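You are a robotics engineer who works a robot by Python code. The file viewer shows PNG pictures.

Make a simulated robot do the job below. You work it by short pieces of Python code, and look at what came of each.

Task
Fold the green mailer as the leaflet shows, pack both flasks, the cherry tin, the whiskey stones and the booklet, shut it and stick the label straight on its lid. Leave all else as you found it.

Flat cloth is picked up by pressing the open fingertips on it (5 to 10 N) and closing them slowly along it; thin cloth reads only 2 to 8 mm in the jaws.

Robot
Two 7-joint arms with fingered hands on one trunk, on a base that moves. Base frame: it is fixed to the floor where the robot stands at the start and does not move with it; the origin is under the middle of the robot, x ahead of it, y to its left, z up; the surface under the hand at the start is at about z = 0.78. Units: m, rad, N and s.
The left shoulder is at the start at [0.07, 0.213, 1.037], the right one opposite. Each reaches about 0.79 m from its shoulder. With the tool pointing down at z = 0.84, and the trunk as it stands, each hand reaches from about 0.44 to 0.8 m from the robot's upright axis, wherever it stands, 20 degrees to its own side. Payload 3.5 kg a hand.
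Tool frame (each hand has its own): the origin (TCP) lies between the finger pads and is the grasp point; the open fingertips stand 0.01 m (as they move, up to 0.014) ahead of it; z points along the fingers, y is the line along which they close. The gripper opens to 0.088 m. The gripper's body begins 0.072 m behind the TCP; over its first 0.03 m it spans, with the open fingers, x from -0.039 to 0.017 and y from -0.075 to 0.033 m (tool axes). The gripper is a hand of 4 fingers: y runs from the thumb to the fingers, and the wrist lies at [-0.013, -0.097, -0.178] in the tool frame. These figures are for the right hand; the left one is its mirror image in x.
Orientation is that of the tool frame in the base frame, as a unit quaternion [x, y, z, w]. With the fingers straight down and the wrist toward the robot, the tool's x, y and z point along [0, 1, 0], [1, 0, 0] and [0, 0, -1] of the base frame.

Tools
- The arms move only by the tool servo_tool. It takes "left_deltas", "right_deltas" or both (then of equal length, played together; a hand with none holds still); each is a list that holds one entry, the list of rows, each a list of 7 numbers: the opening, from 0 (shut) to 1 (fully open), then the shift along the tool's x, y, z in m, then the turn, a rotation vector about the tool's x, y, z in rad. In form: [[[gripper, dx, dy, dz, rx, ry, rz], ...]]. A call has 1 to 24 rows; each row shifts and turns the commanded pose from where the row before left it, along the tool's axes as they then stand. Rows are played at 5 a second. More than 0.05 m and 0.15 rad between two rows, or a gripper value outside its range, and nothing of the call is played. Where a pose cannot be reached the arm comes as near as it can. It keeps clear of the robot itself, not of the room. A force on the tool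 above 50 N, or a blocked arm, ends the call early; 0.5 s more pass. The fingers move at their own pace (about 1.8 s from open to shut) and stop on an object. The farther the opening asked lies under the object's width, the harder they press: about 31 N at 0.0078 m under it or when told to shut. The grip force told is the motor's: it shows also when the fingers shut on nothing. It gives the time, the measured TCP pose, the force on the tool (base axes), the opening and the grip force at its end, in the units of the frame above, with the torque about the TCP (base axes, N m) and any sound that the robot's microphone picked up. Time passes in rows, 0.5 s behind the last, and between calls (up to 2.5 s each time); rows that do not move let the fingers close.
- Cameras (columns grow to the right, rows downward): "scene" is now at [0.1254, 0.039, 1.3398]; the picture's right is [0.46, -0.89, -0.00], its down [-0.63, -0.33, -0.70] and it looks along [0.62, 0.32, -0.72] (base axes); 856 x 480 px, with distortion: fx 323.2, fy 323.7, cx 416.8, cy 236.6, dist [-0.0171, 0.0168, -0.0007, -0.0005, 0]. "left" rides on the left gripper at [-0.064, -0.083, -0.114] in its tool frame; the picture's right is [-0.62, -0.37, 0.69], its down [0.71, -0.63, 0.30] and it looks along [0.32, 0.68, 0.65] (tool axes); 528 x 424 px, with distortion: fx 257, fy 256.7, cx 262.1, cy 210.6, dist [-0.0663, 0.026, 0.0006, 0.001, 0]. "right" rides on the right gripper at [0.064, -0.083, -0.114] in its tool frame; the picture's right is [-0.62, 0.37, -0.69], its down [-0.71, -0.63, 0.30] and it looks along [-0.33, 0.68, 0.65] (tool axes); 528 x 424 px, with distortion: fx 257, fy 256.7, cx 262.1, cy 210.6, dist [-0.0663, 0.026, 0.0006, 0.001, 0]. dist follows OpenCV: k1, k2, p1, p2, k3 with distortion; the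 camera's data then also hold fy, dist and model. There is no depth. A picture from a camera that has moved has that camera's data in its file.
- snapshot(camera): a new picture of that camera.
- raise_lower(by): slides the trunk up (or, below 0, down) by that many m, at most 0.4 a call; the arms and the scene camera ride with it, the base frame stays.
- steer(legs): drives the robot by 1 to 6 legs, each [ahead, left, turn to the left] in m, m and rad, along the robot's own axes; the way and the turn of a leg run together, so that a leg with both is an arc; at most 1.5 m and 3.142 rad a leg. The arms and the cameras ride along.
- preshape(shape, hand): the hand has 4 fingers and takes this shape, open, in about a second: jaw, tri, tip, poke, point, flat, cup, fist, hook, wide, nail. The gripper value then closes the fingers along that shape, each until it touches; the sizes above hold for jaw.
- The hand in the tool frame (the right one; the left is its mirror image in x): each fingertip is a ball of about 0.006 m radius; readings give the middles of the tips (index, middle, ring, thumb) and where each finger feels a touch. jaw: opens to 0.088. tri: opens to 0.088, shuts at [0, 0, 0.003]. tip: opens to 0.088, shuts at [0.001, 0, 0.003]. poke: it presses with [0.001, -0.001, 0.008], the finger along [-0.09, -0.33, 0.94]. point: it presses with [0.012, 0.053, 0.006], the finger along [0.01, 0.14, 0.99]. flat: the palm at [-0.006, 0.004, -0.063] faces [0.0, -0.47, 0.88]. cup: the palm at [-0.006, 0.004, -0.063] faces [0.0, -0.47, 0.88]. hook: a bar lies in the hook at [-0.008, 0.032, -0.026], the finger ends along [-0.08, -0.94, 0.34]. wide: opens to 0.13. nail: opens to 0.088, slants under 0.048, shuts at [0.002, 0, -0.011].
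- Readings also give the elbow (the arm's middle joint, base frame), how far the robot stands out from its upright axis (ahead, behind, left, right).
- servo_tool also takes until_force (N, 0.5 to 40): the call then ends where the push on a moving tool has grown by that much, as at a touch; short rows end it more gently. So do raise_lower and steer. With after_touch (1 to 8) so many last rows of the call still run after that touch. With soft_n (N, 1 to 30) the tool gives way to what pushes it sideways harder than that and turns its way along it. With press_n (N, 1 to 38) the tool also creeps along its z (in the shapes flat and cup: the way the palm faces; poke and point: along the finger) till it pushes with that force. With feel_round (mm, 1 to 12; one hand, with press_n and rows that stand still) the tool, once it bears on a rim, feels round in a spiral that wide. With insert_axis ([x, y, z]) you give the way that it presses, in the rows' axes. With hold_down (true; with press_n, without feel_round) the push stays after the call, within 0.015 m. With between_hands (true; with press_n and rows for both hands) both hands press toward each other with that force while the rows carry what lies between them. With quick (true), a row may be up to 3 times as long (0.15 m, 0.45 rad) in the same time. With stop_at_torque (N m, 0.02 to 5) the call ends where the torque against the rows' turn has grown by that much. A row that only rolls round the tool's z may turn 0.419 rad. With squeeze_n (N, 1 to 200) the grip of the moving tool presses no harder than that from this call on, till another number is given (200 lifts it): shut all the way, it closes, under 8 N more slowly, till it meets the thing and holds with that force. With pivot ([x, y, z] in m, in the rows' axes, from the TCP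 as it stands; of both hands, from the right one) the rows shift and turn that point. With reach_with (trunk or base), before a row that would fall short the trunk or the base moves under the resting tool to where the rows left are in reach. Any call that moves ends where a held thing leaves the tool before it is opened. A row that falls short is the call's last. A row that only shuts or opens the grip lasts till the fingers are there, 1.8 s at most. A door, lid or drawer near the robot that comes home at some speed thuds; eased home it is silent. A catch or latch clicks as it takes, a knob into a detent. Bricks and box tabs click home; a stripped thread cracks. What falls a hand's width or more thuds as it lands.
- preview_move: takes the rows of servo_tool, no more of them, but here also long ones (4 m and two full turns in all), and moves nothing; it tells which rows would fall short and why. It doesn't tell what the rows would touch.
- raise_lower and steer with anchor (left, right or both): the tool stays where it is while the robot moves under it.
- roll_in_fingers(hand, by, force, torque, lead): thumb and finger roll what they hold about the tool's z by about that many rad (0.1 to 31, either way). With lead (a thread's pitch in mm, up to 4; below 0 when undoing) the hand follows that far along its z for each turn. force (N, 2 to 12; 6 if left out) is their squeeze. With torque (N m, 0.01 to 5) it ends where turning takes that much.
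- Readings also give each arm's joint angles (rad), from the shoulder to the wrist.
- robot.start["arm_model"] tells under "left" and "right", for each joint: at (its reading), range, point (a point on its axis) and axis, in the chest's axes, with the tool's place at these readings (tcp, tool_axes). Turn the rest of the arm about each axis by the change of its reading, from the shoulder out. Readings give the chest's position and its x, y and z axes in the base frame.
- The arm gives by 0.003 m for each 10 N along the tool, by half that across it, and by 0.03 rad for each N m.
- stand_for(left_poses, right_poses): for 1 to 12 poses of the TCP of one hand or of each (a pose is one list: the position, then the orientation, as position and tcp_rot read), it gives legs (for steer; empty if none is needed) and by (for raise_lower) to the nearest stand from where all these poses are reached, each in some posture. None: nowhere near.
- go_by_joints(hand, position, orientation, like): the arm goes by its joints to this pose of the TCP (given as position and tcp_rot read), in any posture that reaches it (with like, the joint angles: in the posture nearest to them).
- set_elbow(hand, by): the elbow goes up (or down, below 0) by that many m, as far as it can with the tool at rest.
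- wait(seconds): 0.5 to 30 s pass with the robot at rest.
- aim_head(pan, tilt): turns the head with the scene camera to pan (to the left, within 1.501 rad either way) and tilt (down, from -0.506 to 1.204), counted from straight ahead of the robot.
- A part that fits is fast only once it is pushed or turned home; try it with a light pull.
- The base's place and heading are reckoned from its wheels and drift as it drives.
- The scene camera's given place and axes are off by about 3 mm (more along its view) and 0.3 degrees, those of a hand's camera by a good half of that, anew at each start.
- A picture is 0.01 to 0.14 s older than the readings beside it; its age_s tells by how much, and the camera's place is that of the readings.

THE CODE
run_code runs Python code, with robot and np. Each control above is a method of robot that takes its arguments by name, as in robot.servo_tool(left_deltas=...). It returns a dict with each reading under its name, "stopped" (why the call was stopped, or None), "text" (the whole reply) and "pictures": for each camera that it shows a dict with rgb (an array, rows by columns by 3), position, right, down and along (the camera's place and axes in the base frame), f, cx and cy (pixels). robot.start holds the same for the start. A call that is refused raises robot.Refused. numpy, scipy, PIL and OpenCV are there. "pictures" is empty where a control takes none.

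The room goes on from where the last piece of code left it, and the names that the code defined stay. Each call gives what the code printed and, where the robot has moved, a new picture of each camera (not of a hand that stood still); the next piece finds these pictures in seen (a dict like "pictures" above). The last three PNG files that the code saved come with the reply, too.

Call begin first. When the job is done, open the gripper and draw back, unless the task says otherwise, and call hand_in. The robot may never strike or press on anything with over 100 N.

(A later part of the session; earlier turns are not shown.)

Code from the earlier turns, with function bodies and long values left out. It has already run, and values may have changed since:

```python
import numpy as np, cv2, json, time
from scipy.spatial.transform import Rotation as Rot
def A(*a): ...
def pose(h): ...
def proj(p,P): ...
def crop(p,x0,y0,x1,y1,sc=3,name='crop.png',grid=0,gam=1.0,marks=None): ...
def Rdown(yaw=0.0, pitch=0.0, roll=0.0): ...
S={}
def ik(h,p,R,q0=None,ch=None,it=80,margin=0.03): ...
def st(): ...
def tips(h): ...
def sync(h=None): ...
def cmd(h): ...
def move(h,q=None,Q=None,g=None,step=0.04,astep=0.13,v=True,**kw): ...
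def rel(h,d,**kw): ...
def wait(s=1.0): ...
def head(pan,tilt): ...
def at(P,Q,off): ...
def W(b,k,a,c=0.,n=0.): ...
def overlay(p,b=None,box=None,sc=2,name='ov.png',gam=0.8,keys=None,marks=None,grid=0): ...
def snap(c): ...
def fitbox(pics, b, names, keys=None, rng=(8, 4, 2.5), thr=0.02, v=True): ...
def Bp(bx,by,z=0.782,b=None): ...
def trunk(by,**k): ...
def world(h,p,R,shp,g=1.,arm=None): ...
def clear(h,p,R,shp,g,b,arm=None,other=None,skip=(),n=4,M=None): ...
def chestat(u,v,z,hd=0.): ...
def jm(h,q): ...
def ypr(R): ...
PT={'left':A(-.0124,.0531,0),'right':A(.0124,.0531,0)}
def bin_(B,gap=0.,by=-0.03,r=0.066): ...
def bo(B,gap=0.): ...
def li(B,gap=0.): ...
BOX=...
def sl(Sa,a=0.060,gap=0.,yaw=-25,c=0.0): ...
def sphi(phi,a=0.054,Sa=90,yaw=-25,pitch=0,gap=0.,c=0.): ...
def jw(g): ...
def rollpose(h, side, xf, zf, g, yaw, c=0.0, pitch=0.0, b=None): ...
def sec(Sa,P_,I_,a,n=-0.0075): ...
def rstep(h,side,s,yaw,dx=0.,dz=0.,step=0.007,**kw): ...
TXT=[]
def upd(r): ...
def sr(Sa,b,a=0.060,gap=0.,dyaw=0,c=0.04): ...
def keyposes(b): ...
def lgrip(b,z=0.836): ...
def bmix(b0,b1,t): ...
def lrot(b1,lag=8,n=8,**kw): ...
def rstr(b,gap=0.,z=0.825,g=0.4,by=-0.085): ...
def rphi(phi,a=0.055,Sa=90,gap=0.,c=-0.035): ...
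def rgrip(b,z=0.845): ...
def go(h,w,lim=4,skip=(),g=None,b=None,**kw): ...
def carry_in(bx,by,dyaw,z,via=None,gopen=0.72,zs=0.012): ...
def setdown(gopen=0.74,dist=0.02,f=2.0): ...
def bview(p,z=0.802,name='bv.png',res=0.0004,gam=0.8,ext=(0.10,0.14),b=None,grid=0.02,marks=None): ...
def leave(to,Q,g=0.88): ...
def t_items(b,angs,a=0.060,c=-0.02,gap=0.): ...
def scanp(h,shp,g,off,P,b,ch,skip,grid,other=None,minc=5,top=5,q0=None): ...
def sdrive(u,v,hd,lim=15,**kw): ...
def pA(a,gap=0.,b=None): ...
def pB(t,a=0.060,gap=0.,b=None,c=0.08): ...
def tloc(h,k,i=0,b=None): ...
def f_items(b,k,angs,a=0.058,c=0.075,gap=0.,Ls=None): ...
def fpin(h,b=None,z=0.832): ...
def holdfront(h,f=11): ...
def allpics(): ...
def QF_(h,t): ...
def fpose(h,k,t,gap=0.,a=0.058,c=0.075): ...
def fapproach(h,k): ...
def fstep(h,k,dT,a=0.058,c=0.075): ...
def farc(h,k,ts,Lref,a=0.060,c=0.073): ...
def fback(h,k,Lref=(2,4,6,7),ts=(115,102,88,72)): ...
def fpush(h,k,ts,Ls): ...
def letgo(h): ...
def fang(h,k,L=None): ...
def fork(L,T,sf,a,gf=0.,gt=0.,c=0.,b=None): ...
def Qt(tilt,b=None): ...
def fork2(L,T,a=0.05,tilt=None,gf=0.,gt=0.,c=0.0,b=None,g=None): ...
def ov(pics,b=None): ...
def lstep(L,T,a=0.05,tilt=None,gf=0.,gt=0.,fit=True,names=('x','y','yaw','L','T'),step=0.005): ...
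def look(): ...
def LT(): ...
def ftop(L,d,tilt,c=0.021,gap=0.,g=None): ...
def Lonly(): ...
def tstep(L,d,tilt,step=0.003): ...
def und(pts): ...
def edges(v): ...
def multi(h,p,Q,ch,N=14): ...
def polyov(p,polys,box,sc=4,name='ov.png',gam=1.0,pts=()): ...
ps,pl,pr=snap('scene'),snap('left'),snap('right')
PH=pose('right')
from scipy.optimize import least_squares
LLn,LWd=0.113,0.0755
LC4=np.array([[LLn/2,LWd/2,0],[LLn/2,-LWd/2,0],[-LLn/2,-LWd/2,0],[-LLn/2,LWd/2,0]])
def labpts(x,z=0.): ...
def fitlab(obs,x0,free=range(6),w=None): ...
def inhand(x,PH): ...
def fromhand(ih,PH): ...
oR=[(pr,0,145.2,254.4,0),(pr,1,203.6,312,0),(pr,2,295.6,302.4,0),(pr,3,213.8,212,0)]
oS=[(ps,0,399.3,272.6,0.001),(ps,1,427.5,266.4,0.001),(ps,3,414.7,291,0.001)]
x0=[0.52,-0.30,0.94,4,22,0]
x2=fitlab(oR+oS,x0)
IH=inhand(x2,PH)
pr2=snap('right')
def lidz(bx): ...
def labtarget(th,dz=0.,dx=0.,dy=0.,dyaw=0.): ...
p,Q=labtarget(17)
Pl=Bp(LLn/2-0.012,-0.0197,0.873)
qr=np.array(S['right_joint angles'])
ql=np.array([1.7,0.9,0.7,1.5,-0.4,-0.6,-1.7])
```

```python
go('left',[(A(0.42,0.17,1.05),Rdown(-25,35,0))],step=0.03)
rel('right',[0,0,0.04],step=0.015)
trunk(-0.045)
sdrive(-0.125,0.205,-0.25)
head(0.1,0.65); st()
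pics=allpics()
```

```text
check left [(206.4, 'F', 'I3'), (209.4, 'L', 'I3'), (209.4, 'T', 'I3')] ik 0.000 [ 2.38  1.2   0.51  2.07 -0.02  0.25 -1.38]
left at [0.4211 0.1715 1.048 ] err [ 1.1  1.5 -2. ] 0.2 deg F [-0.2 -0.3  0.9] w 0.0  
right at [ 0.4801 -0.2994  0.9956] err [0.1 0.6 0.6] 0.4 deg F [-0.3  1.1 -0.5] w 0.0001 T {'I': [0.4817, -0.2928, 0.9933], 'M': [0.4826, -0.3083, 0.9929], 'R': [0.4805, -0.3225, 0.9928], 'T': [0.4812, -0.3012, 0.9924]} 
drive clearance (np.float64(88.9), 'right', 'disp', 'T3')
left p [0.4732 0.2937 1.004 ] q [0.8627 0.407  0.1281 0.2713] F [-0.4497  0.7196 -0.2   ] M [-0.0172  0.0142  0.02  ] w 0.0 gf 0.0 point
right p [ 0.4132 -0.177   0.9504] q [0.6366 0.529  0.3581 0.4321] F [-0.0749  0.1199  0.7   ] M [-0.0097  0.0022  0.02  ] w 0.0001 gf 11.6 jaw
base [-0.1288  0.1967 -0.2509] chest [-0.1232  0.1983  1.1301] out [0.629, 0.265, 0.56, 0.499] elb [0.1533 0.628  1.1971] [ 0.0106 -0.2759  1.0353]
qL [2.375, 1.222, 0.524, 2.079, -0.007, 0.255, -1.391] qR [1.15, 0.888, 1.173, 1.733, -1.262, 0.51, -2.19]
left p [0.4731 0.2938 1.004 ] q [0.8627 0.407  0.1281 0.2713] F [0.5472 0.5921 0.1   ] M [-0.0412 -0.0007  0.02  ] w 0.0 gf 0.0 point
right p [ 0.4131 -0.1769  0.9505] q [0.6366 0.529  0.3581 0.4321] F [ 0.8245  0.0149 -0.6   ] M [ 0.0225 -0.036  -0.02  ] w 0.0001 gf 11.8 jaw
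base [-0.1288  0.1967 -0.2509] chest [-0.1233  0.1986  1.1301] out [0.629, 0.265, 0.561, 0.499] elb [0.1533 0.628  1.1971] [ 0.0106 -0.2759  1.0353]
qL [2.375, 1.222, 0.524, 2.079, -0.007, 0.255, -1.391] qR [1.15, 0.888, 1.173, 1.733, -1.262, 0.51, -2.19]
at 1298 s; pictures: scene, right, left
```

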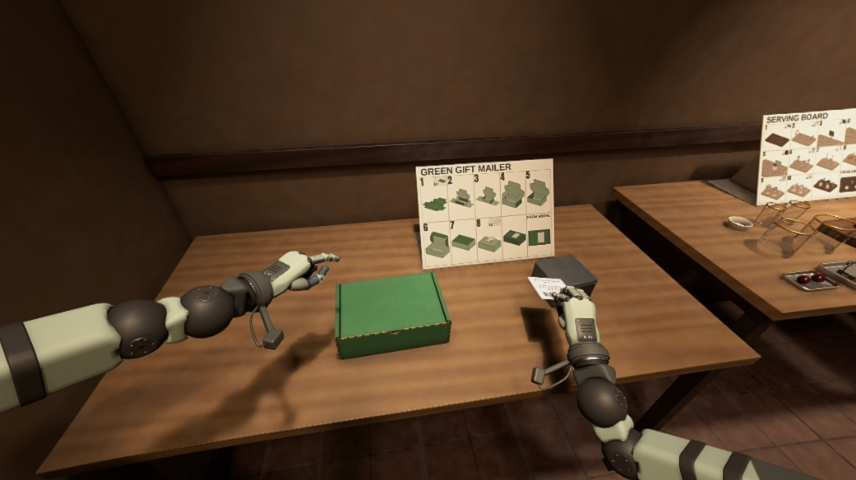

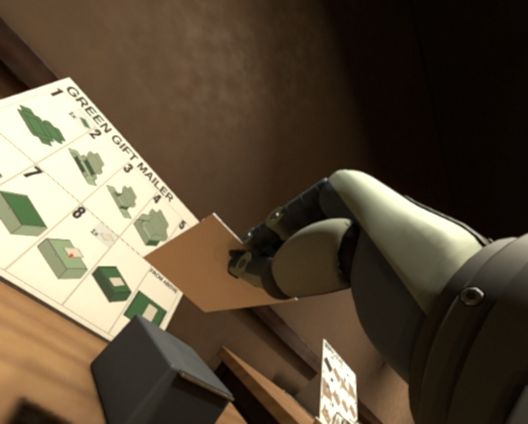

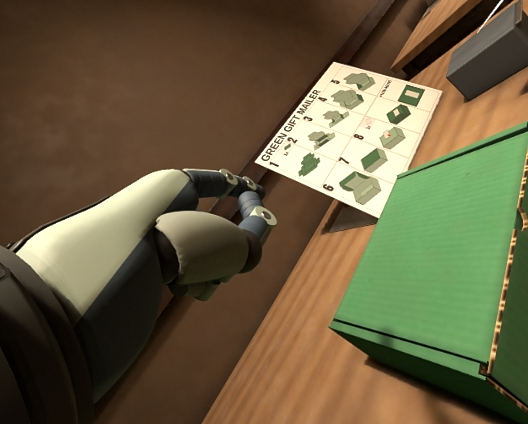

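```python
go('left',[(A(0.53,0.31,0.98),Rdown(-70,0,0))],step=0.03); wait(0.6)
pl=snap('left'); ps=snap('scene')
b_=fitbox([ps,pl],dict(BOX),['x','y','yaw'],keys=['F','SL','SR','L','PL','PR'],rng=(8,4,2.5))
overlay(pl,b_,box=(180,0,528,330),sc=3,name='ov1.png',gam=0.7,keys=['F','SL','SR','L','PL','PR']); overlay(ps,b_,box=(320,260,470,370),sc=6,name='ov0.png',keys=['F','SL','SR','L','PL','PR'])
crop(pl,180,0,528,330,sc=3,name='c1.png',gam=0.7,grid=20)
```

```text
check left [(113.3, 'IL', 'I3'), (113.5, 'L', 'I3'), (114.5, 'LL', 'I3')] ik 0.000 [ 2.19  0.63  0.51  1.21  0.23 -0.81 -1.44]
left at [0.5307 0.3091 0.9811] err [ 0.7 -0.9  1.1] 0.3 deg F [0.4 0.  0.5] w 0.0  
fit {'x': 0.5313, 'y': 0.1595, 'yaw': 2.2661} n 177 med px 0.48
at 1300 s; pictures: scene, left, ov1.png, ov0.png, c1.png
```

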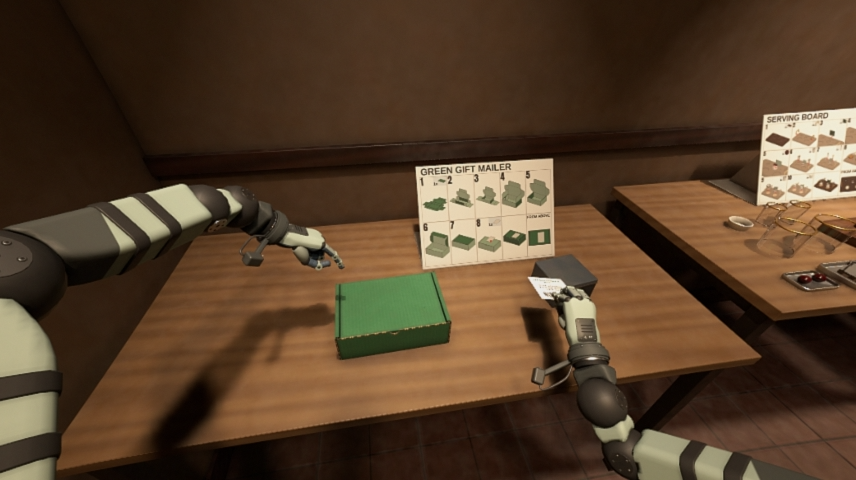

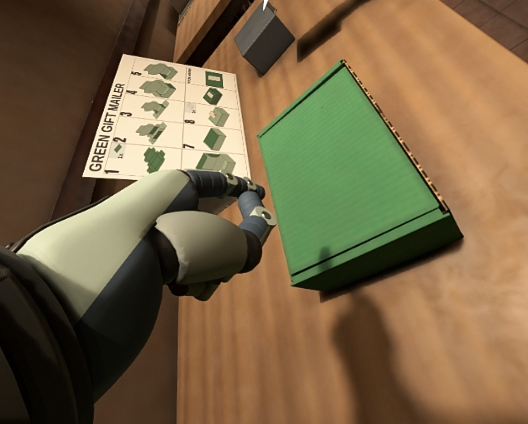

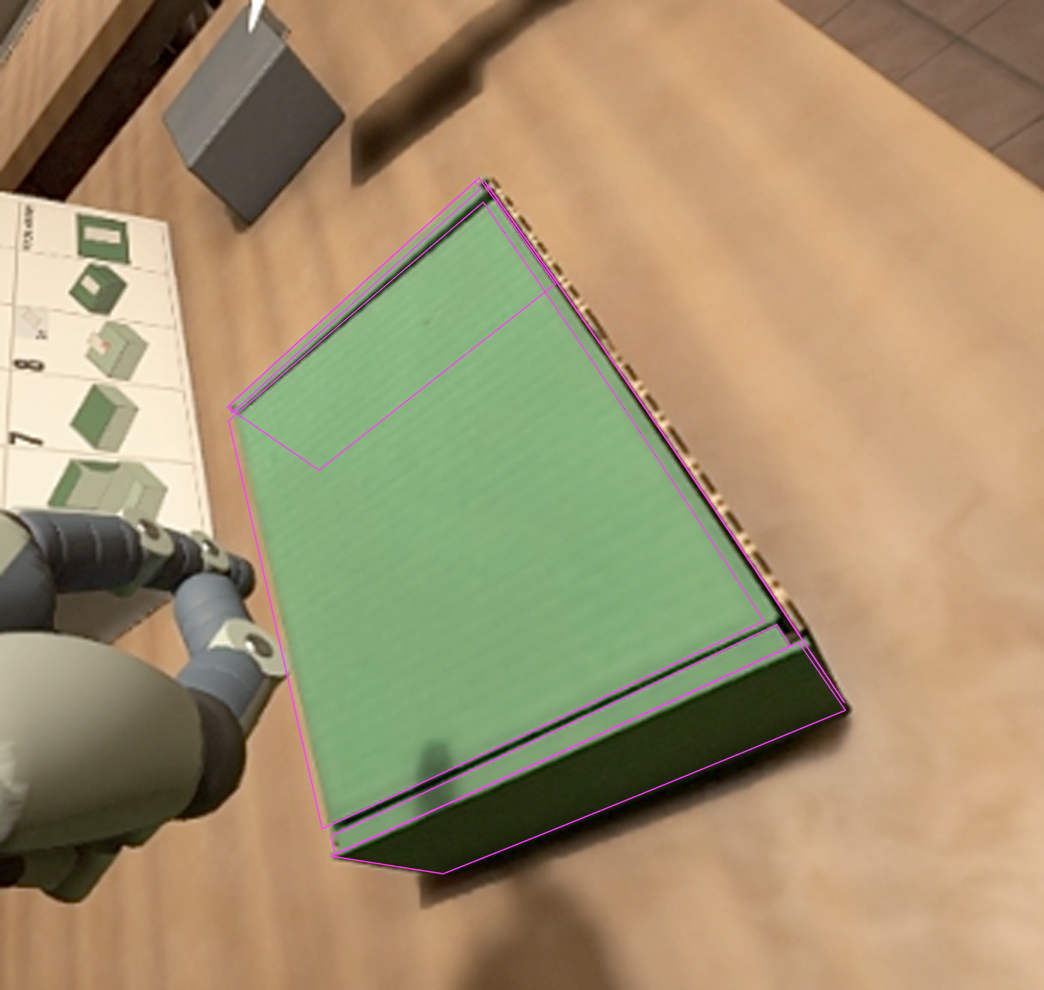

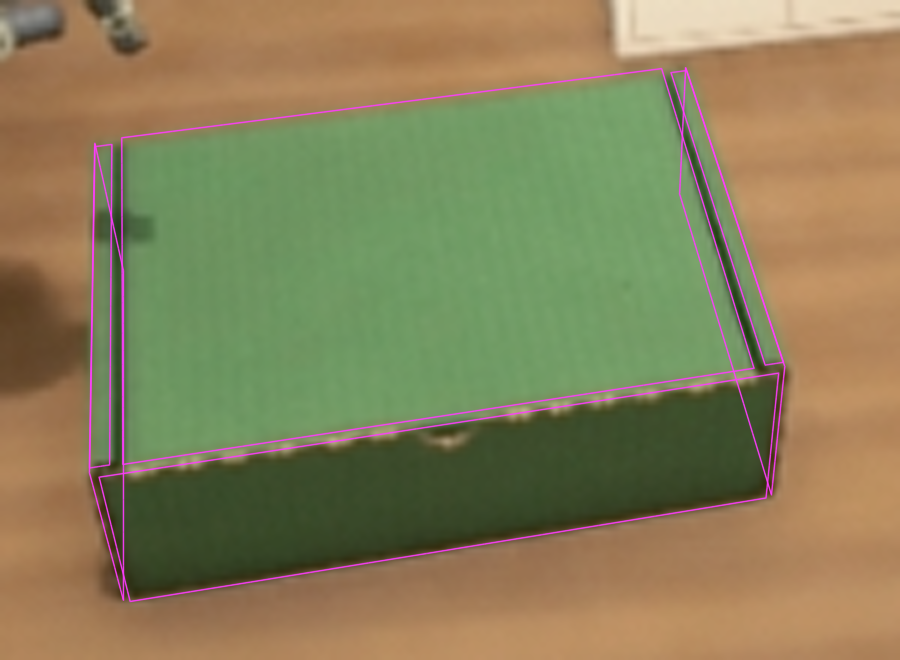

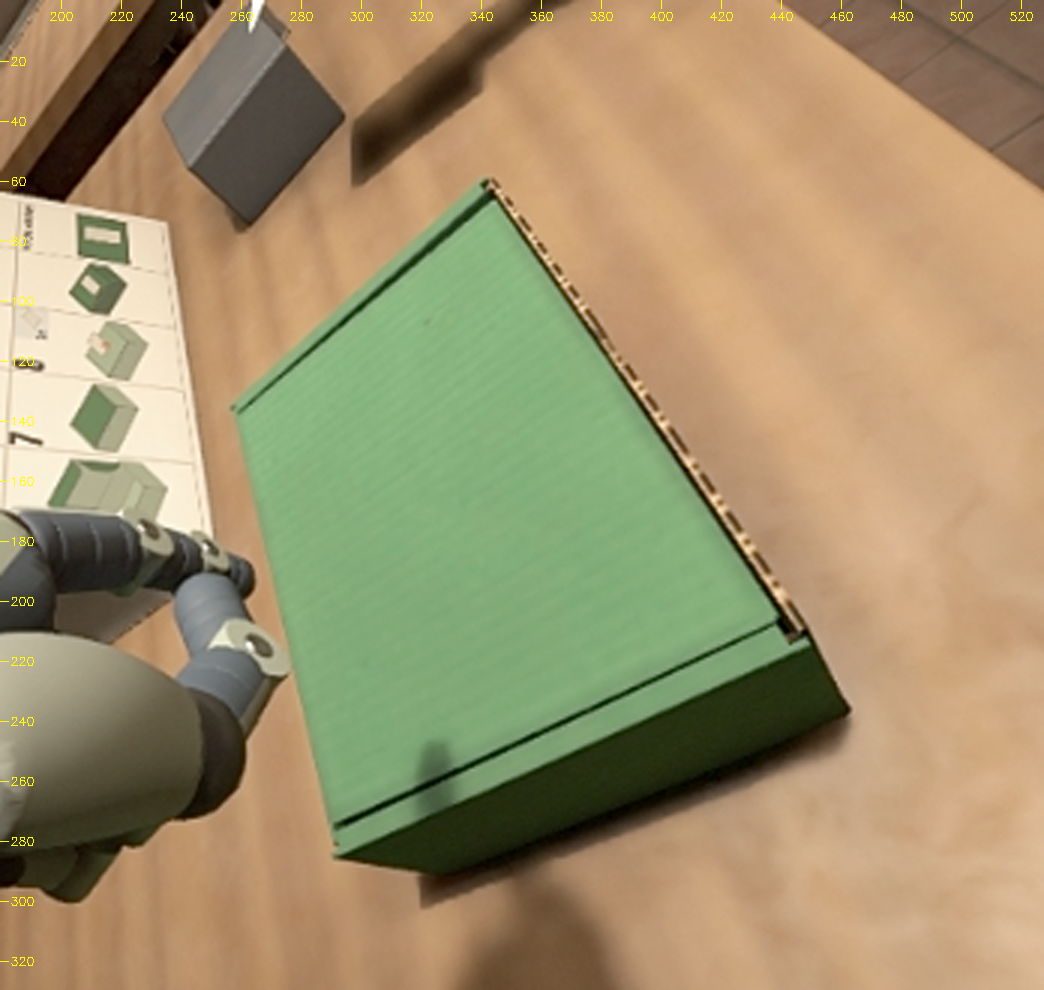

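```python
BOX.update(b_); sync('right')
p1,Q1=labtarget(17,dz=0.015)
go('right',[(A(0.44,-0.05,0.955),Q1),(p1+A(0,0,0.035),Q1)],step=0.025,g=0.0)
go('right',[(p1,Q1)],step=0.01,g=0.0); wait(0.8)
pl=snap('left'); ps=snap('scene'); pr=snap('right'); PH=pose('right'); xe=fromhand(IH,PH); print(np.round(xe,4),S['right_joint angles'])
TGT=np.array([Bp(sx*LLn/2,-0.0197+sy*LWd/2,lidz(sx*LLn/2)) for sx,sy in((1,1),(1,-1),(-1,-1),(-1,1))])
polyov(pl,[labpts(xe,0.001),TGT],(260,60,440,220),sc=6,name='ov1.png'); polyov(ps,[labpts(xe,0.001),TGT],(360,265,450,345),sc=10,name='ov0.png'); polyov(pr,[labpts(xe),TGT],(130,190,330,340),sc=5,name='ov2.png',gam=0.6)
```

```text
check right [(59.4, 'F', 'T1'), (62.0, 'L', 'T1'), (62.0, 'T', 'T1')] ik 0.000 [ 1.05  0.09  1.26  1.25 -1.18  0.52 -2.33]
right at [0.4891 0.1402 0.9411] err [-1.2 -0.4  0.2] 0.3 deg F [-0.6  0.1 -0.8] w 0.0001 T {'I': [0.493, 0.1454, 0.9391], 'M': [0.4929, 0.1318, 0.9378], 'R': [0.4891, 0.1177, 0.9397], 'T': [0.4904, 0.1404, 0.9399]} 
check right [(24.9, 'F', 'T1'), (28.1, 'L', 'T1'), (28.1, 'T', 'T1')] ik 0.000 [ 0.99  0.05  1.22  1.11 -1.2   0.47 -2.26]
right at [0.4897 0.1399 0.9064] err [-0.6 -0.7  0.5] 0.2 deg F [-0.7 -0.4  0. ] w 0.0001 T {'I': [0.4934, 0.1449, 0.9054], 'M': [0.4931, 0.1314, 0.9049], 'R': [0.4897, 0.117, 0.9039], 'T': [0.4911, 0.1399, 0.9045]} 
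[ 0.5339  0.1391  0.8937  2.035  16.9623 -0.0243] [0.981, 0.056, 1.241, 1.138, -1.21, 0.461, -2.292]
at 1306 s; pictures: scene, right, ov1.png, ov0.png, ov2.png
```

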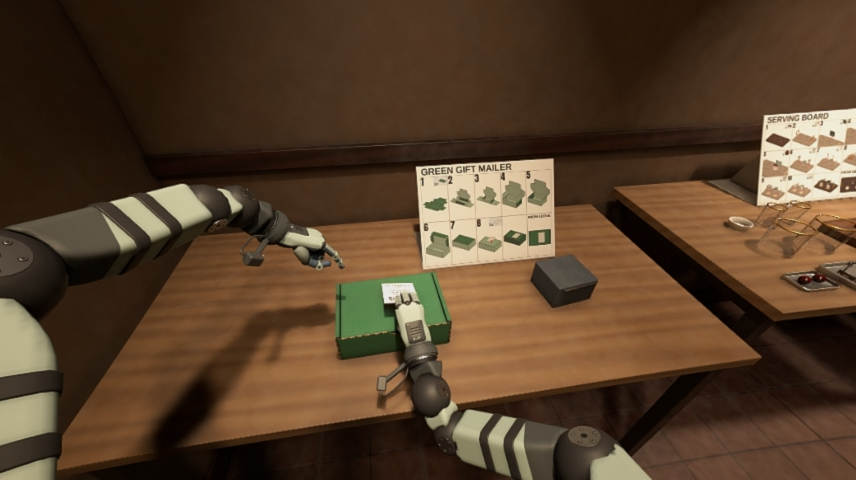

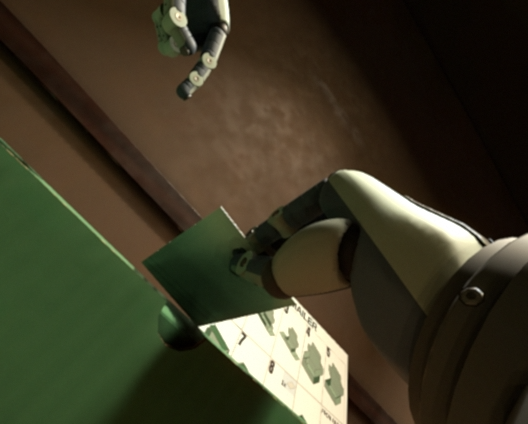

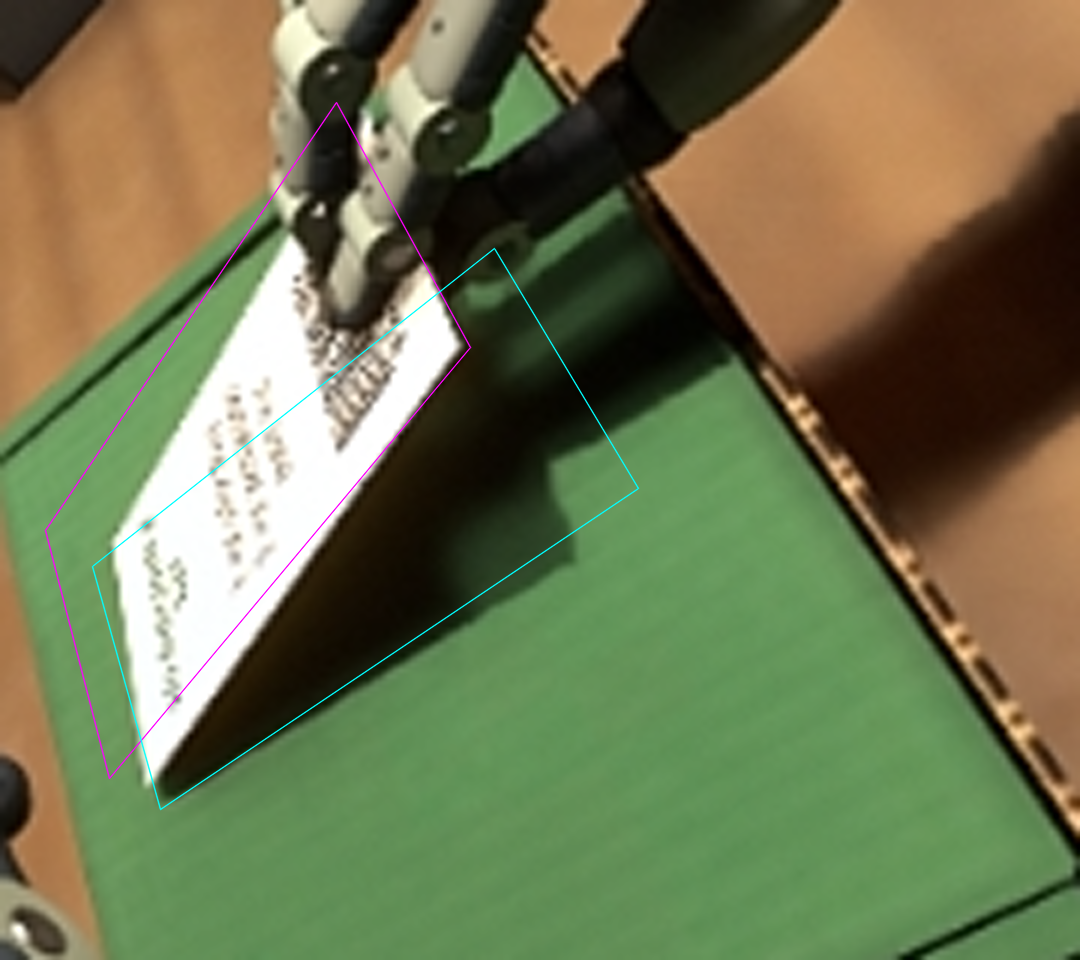

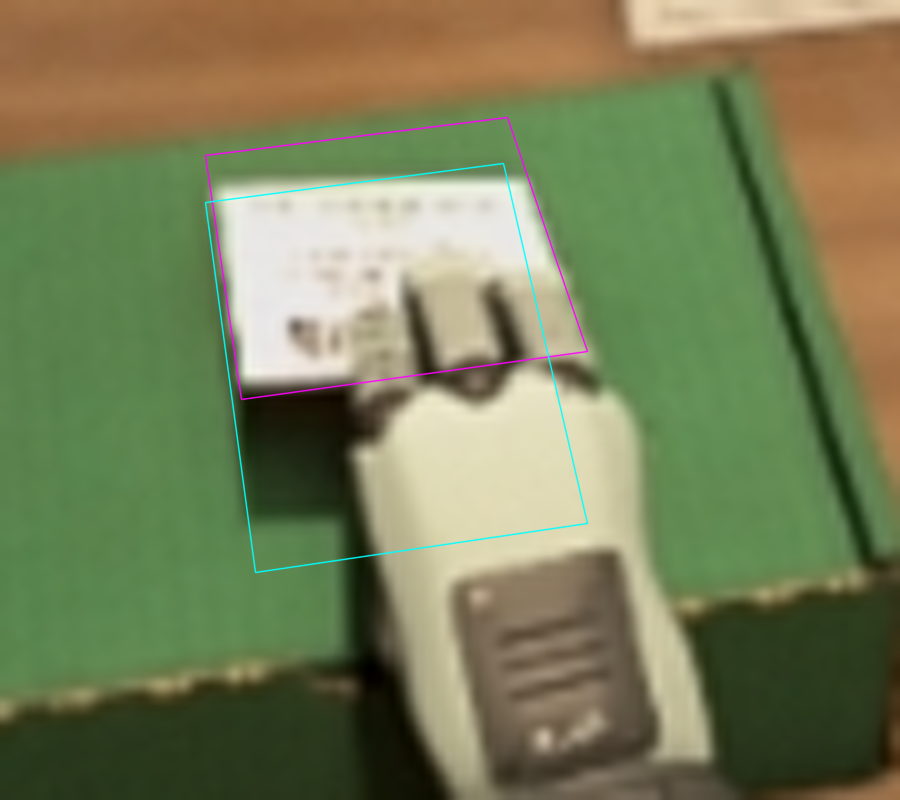

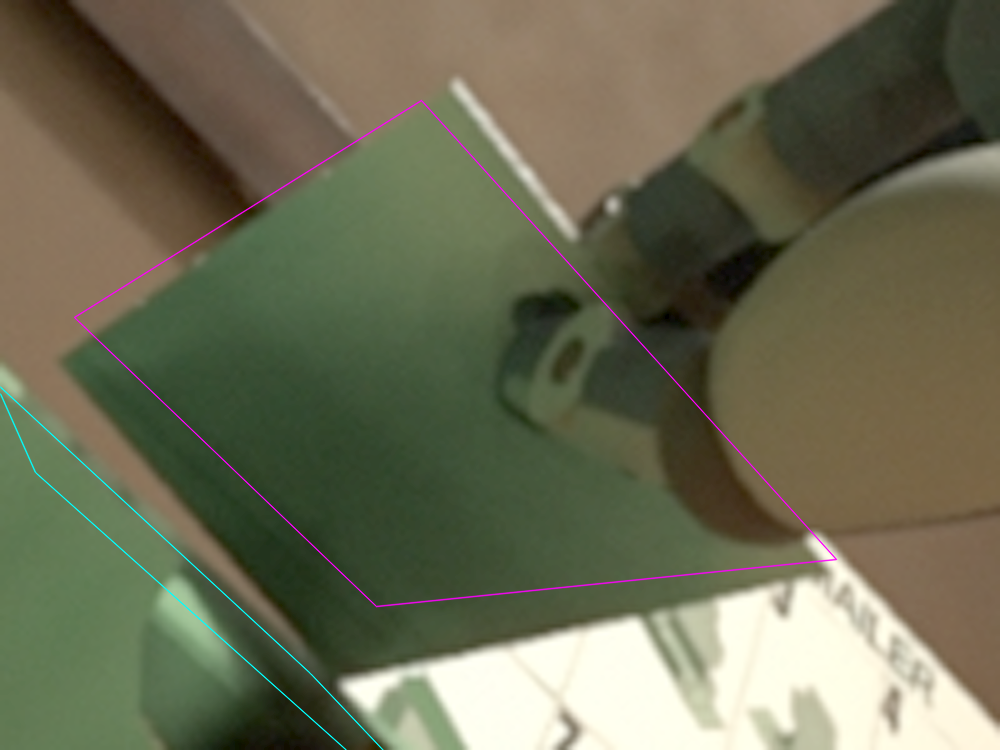

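```python
def obs_from(p,box,sc,pts,z): return [(p,i,box[0]+u/sc,box[1]+v/sc,z) for i,u,v in pts]
oL=obs_from(pl,(260,60),6,[(0,146,788),(1,110,545),(3,464,346)],0.001)
oS=obs_from(ps,(360,265),10,[(0,213,183),(1,525,178),(3,243,390)],0.001)
oR=obs_from(pr,(130,190),5,[(0,58,360),(1,338,682),(3,450,83)],0.0)
x3=fitlab(oL+oS+oR,xe)
def inbox(P): 
    yw=np.radians(BOX['yaw']); d=np.asarray(P)-A(BOX['x'],BOX['y'],0); return np.stack([d[...,0]*np.cos(yw)+d[...,1]*np.sin(yw),-d[...,0]*np.sin(yw)+d[...,1]*np.cos(yw),d[...,2]],-1)
print(np.round(inbox(labpts(x3)),4)); print(lidz(0.056)); print(np.round(tips('right'),4)); print(TXT[-1][:1500])
```

```text
label [0.5304 0.1382 0.8882] ypr [ 1.4 22.5  5.8] res [-0.7 -2.1 -0.6 -1.6 -1.  -1.8  0.2  0.1 -0.8 -0.1 -0.  -0.2 -1.7 -1.  -0.3  0.5 -1.3  0.2]
[[ 0.0524  0.0156  0.8701]
 [ 0.0484 -0.0595  0.8631]
 [-0.056  -0.058   0.9063]
 [-0.052   0.0171  0.9133]]
0.8615540868941516
[[0.4949 0.1439 0.909 ]
 [0.4938 0.131  0.9082]
 [0.492  0.1169 0.9084]
 [0.4905 0.1398 0.9024]]
taken
at 1306 s; pictures: none, as the robot has not moved
```

```python
rel('right',[0,0,0.006],step=0.002); pr_a=snap('right'); rel('right',[0,0,0.014],step=0.004); wait(0.8)
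pl=snap('left'); ps=snap('scene'); pr=snap('right'); PH2=pose('right'); xe=fromhand(IH,PH2); IH3=inhand(x3,PH); xe3=fromhand(IH3,PH2)
polyov(pl,[labpts(xe,0.001),TGT,labpts(xe3,0.001)],(240,50,420,210),sc=6,name='ov1.png'); polyov(ps,[labpts(xe,0.001),TGT,labpts(xe3,0.001)],(360,265,450,345),sc=10,name='ov0.png'); polyov(pr,[labpts(xe),TGT,labpts(xe3)],(130,190,330,340),sc=5,name='ov2.png',gam=0.6)
```

```text
right at [0.488  0.1408 0.9146] err [-2.3  0.2  2.7] 0.2 deg F [-0.4  0.7  0.1] w 0.0001 T {'I': [0.4905, 0.1467, 0.9147], 'M': [0.491, 0.1322, 0.9129], 'R': [0.49, 0.1179, 0.9129], 'T': [0.4906, 0.1402, 0.9144]} 
right at [0.4896 0.141  0.9284] err [-0.7  0.4  2.5] 0.2 deg F [ 0.9 -0.9 -0.7] w 0.0001 T {'I': [0.4917, 0.1464, 0.9271], 'M': [0.4928, 0.1317, 0.9259], 'R': [0.4911, 0.1192, 0.9267], 'T': [0.4916, 0.1406, 0.9266]}
at 1310 s; pictures: scene, right, ov1.png, ov0.png, ov2.png
```

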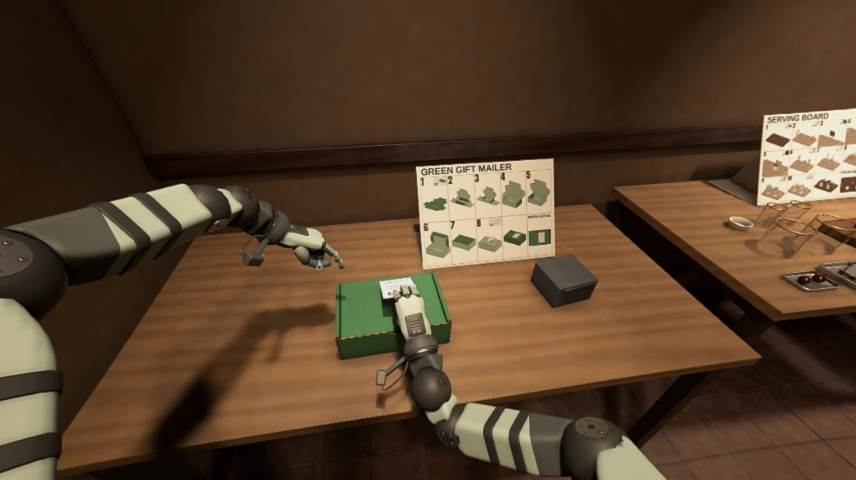

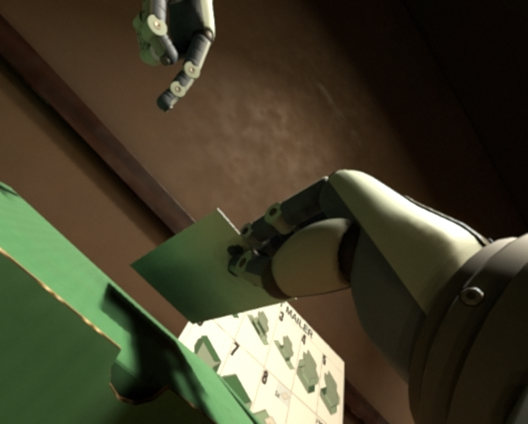

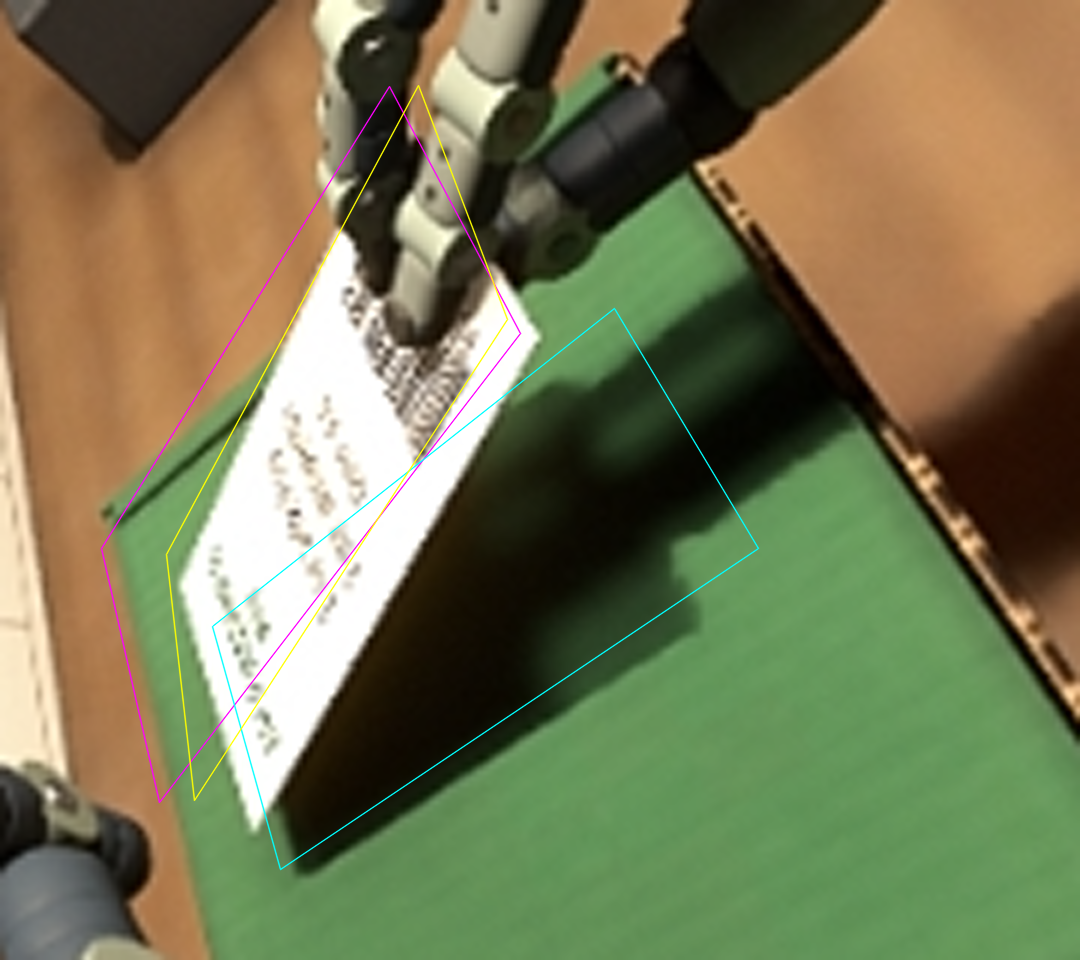

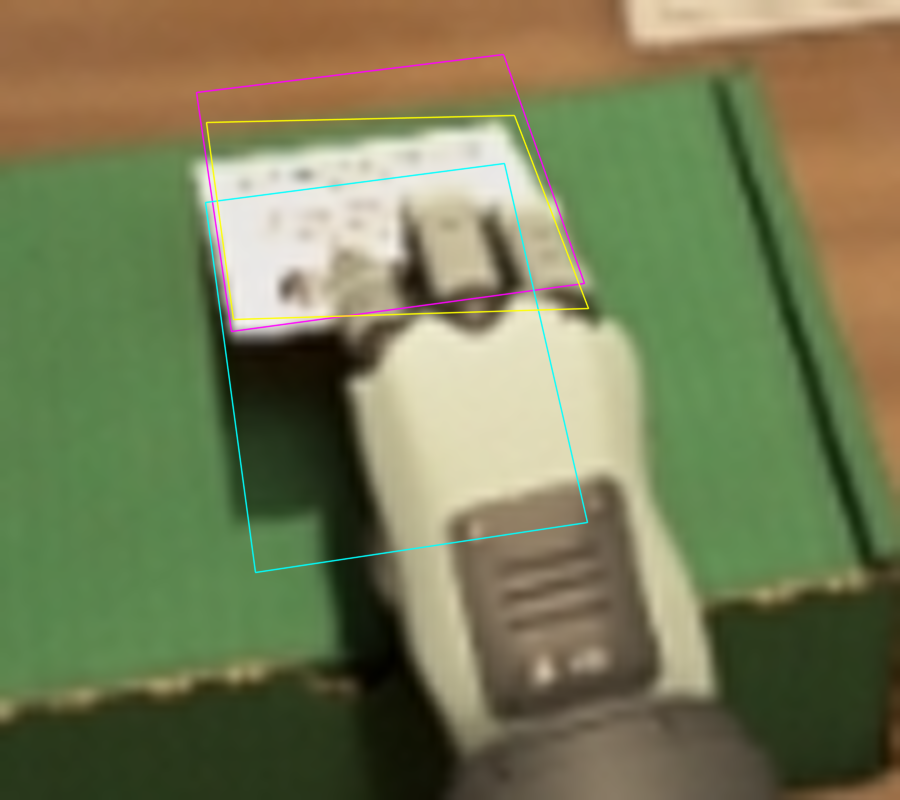

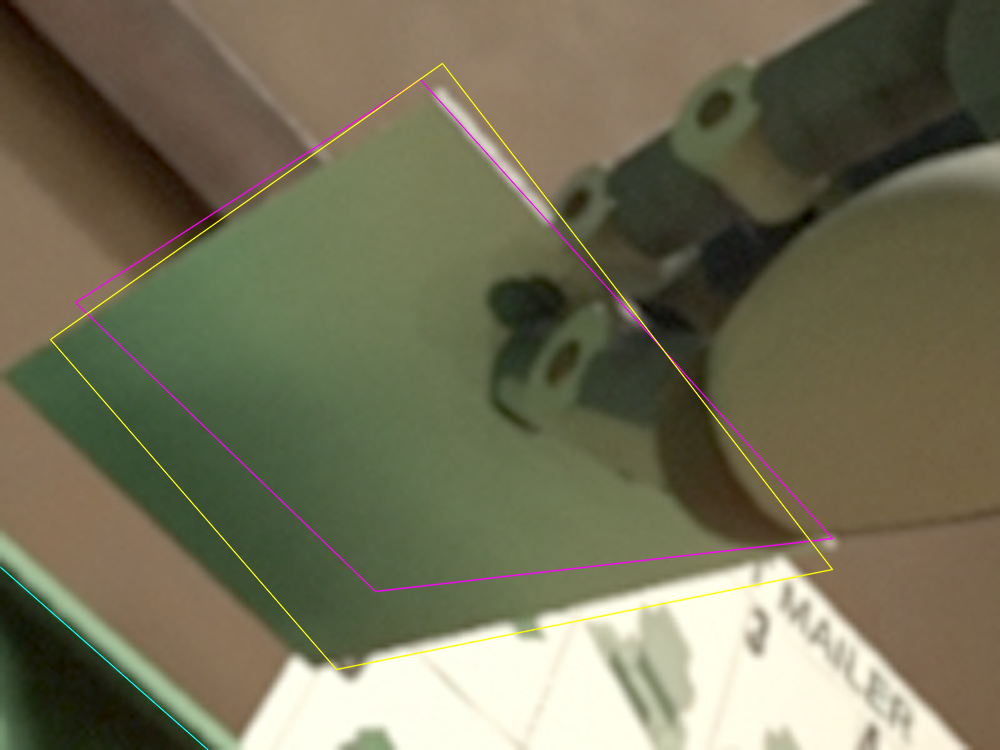

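```python
oL=obs_from(pl,(240,50),6,[(0,253,834),(1,179,588),(3,541,335)],0.001)
oS=obs_from(ps,(360,265),10,[(0,192,160),(1,503,122),(3,230,338)],0.001)
oR=obs_from(pr,(130,190),5,[(0,3,376),(1,316,668),(3,434,92),(2,836,548)],0.0)
x4=fitlab(oL+oS+oR,xe3); print(np.round(inbox(labpts(x4)),4))
x4b=fitlab(oL+oS,xe3); print(np.round(inbox(labpts(x4b)),4))
wait(2.0); pr2=snap('right'); polyov(pr2,[labpts(x4)],(120,190,320,340),sc=5,name='ov2.png',gam=0.6); print(np.round(tips('right'),4))
```

```text
label [0.5296 0.14   0.9066] ypr [ 3.6 25.6 -0.3] res [-1.1 -2.8 -1.3 -2.8 -1.5 -2.   0.5  0.6 -0.1 -0.2  0.8  0.2 -2.7 -1.  -0.6  0.2 -1.4 -0.2 -0.5  0.3]
[[ 0.0476  0.0195  0.882 ]
 [ 0.0494 -0.056   0.8824]
 [-0.0524 -0.0583  0.9313]
 [-0.0543  0.0172  0.9309]]
label [0.5304 0.1417 0.9043] ypr [ 4.3 25.4  0.8] res [-0.4 -0.6 -0.1 -0.3 -0.5  0.3 -0.4  0.9 -1.1  0.4  0.3  0.7]
[[ 0.0483  0.0218  0.8805]
 [ 0.0505 -0.0537  0.8796]
 [-0.0516 -0.0572  0.928 ]
 [-0.0538  0.0182  0.9289]]
[[0.4937 0.1478 0.9308]
 [0.4955 0.1325 0.9302]
 [0.4924 0.1179 0.9312]
 [0.4898 0.1402 0.9237]]
at 1312 s; pictures: scene, ov2.png
```

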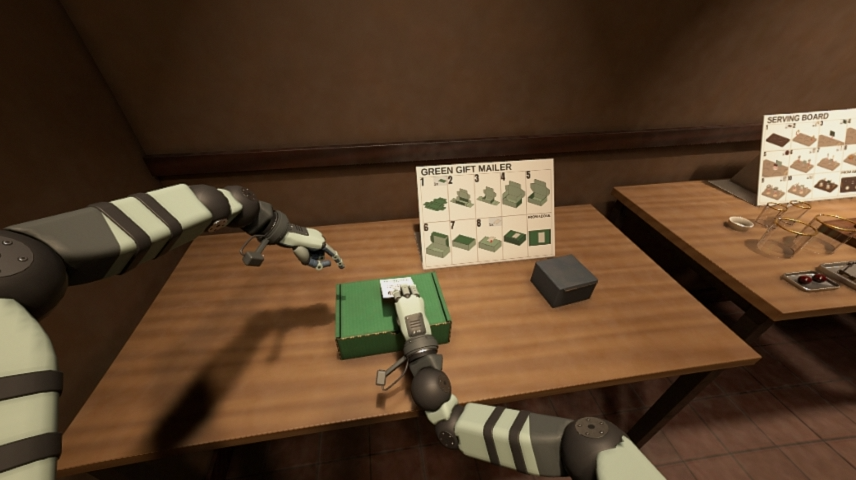

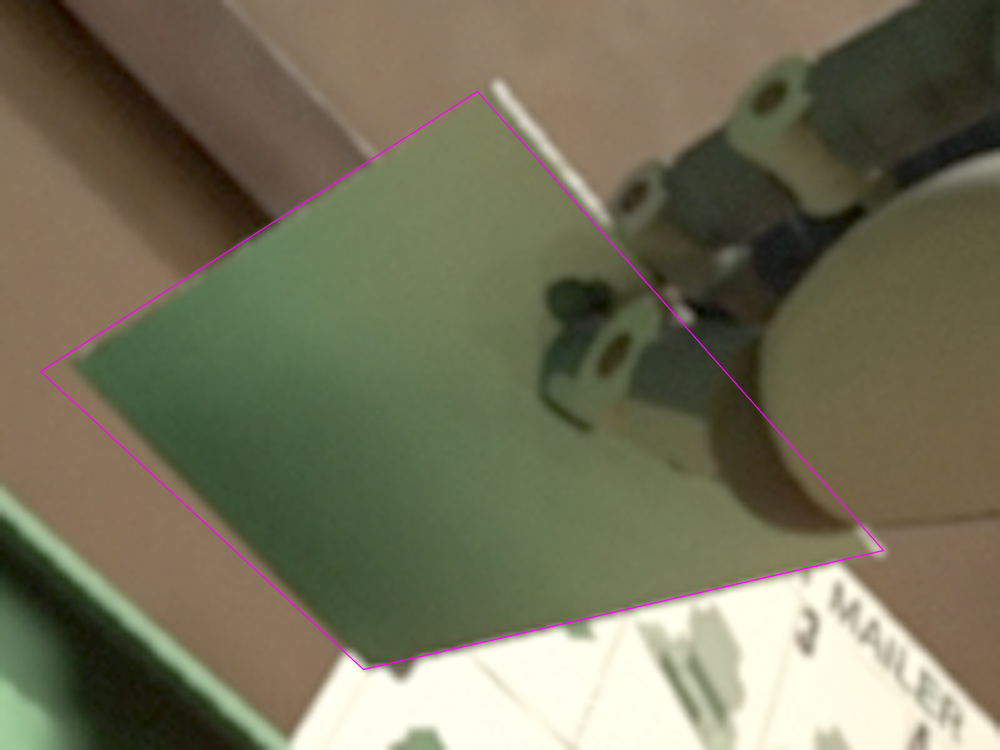

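```python
yw=np.radians(BOX['yaw']); fw=A(np.cos(yw),np.sin(yw),0); lft=A(-np.sin(yw),np.cos(yw),0)
pc,Qc=cmd('right'); Qn=Rot.from_euler('z',-1.0,degrees=True).as_matrix()@Qc
move('right',pc+fw*0.0065-lft*0.001+A(0,0,-0.008),Qn,step=0.002,v=False)
rel('right',[0,0,-0.012],step=0.002); wait(0.8)
def lablook(xg=None):
    global pl,ps,pr
    pl=snap('left'); ps=snap('scene'); pr=snap('right'); pol=[TGT]+([labpts(xg,0.001)] if xg is not None else [])
    polyov(pl,pol,(250,60,430,220),sc=6,name='ov1.png'); polyov(ps,pol,(360,265,450,345),sc=10,name='ov0.png'); polyov(pr,pol,(120,190,320,340),sc=5,name='ov2.png',gam=0.6)
lablook()
```

```text
right at [0.496  0.1398 0.9083] err [-0.9 -0.1  2.4] 0.2 deg F [ 0.3 -0.7  0.2] w 0.0001 T {'I': [0.4983, 0.1475, 0.9072], 'M': [0.4989, 0.1314, 0.9059], 'R': [0.4974, 0.117, 0.9067], 'T': [0.4987, 0.1392, 0.9052]}
at 1316 s; pictures: scene, right, ov1.png, ov0.png, ov2.png
```

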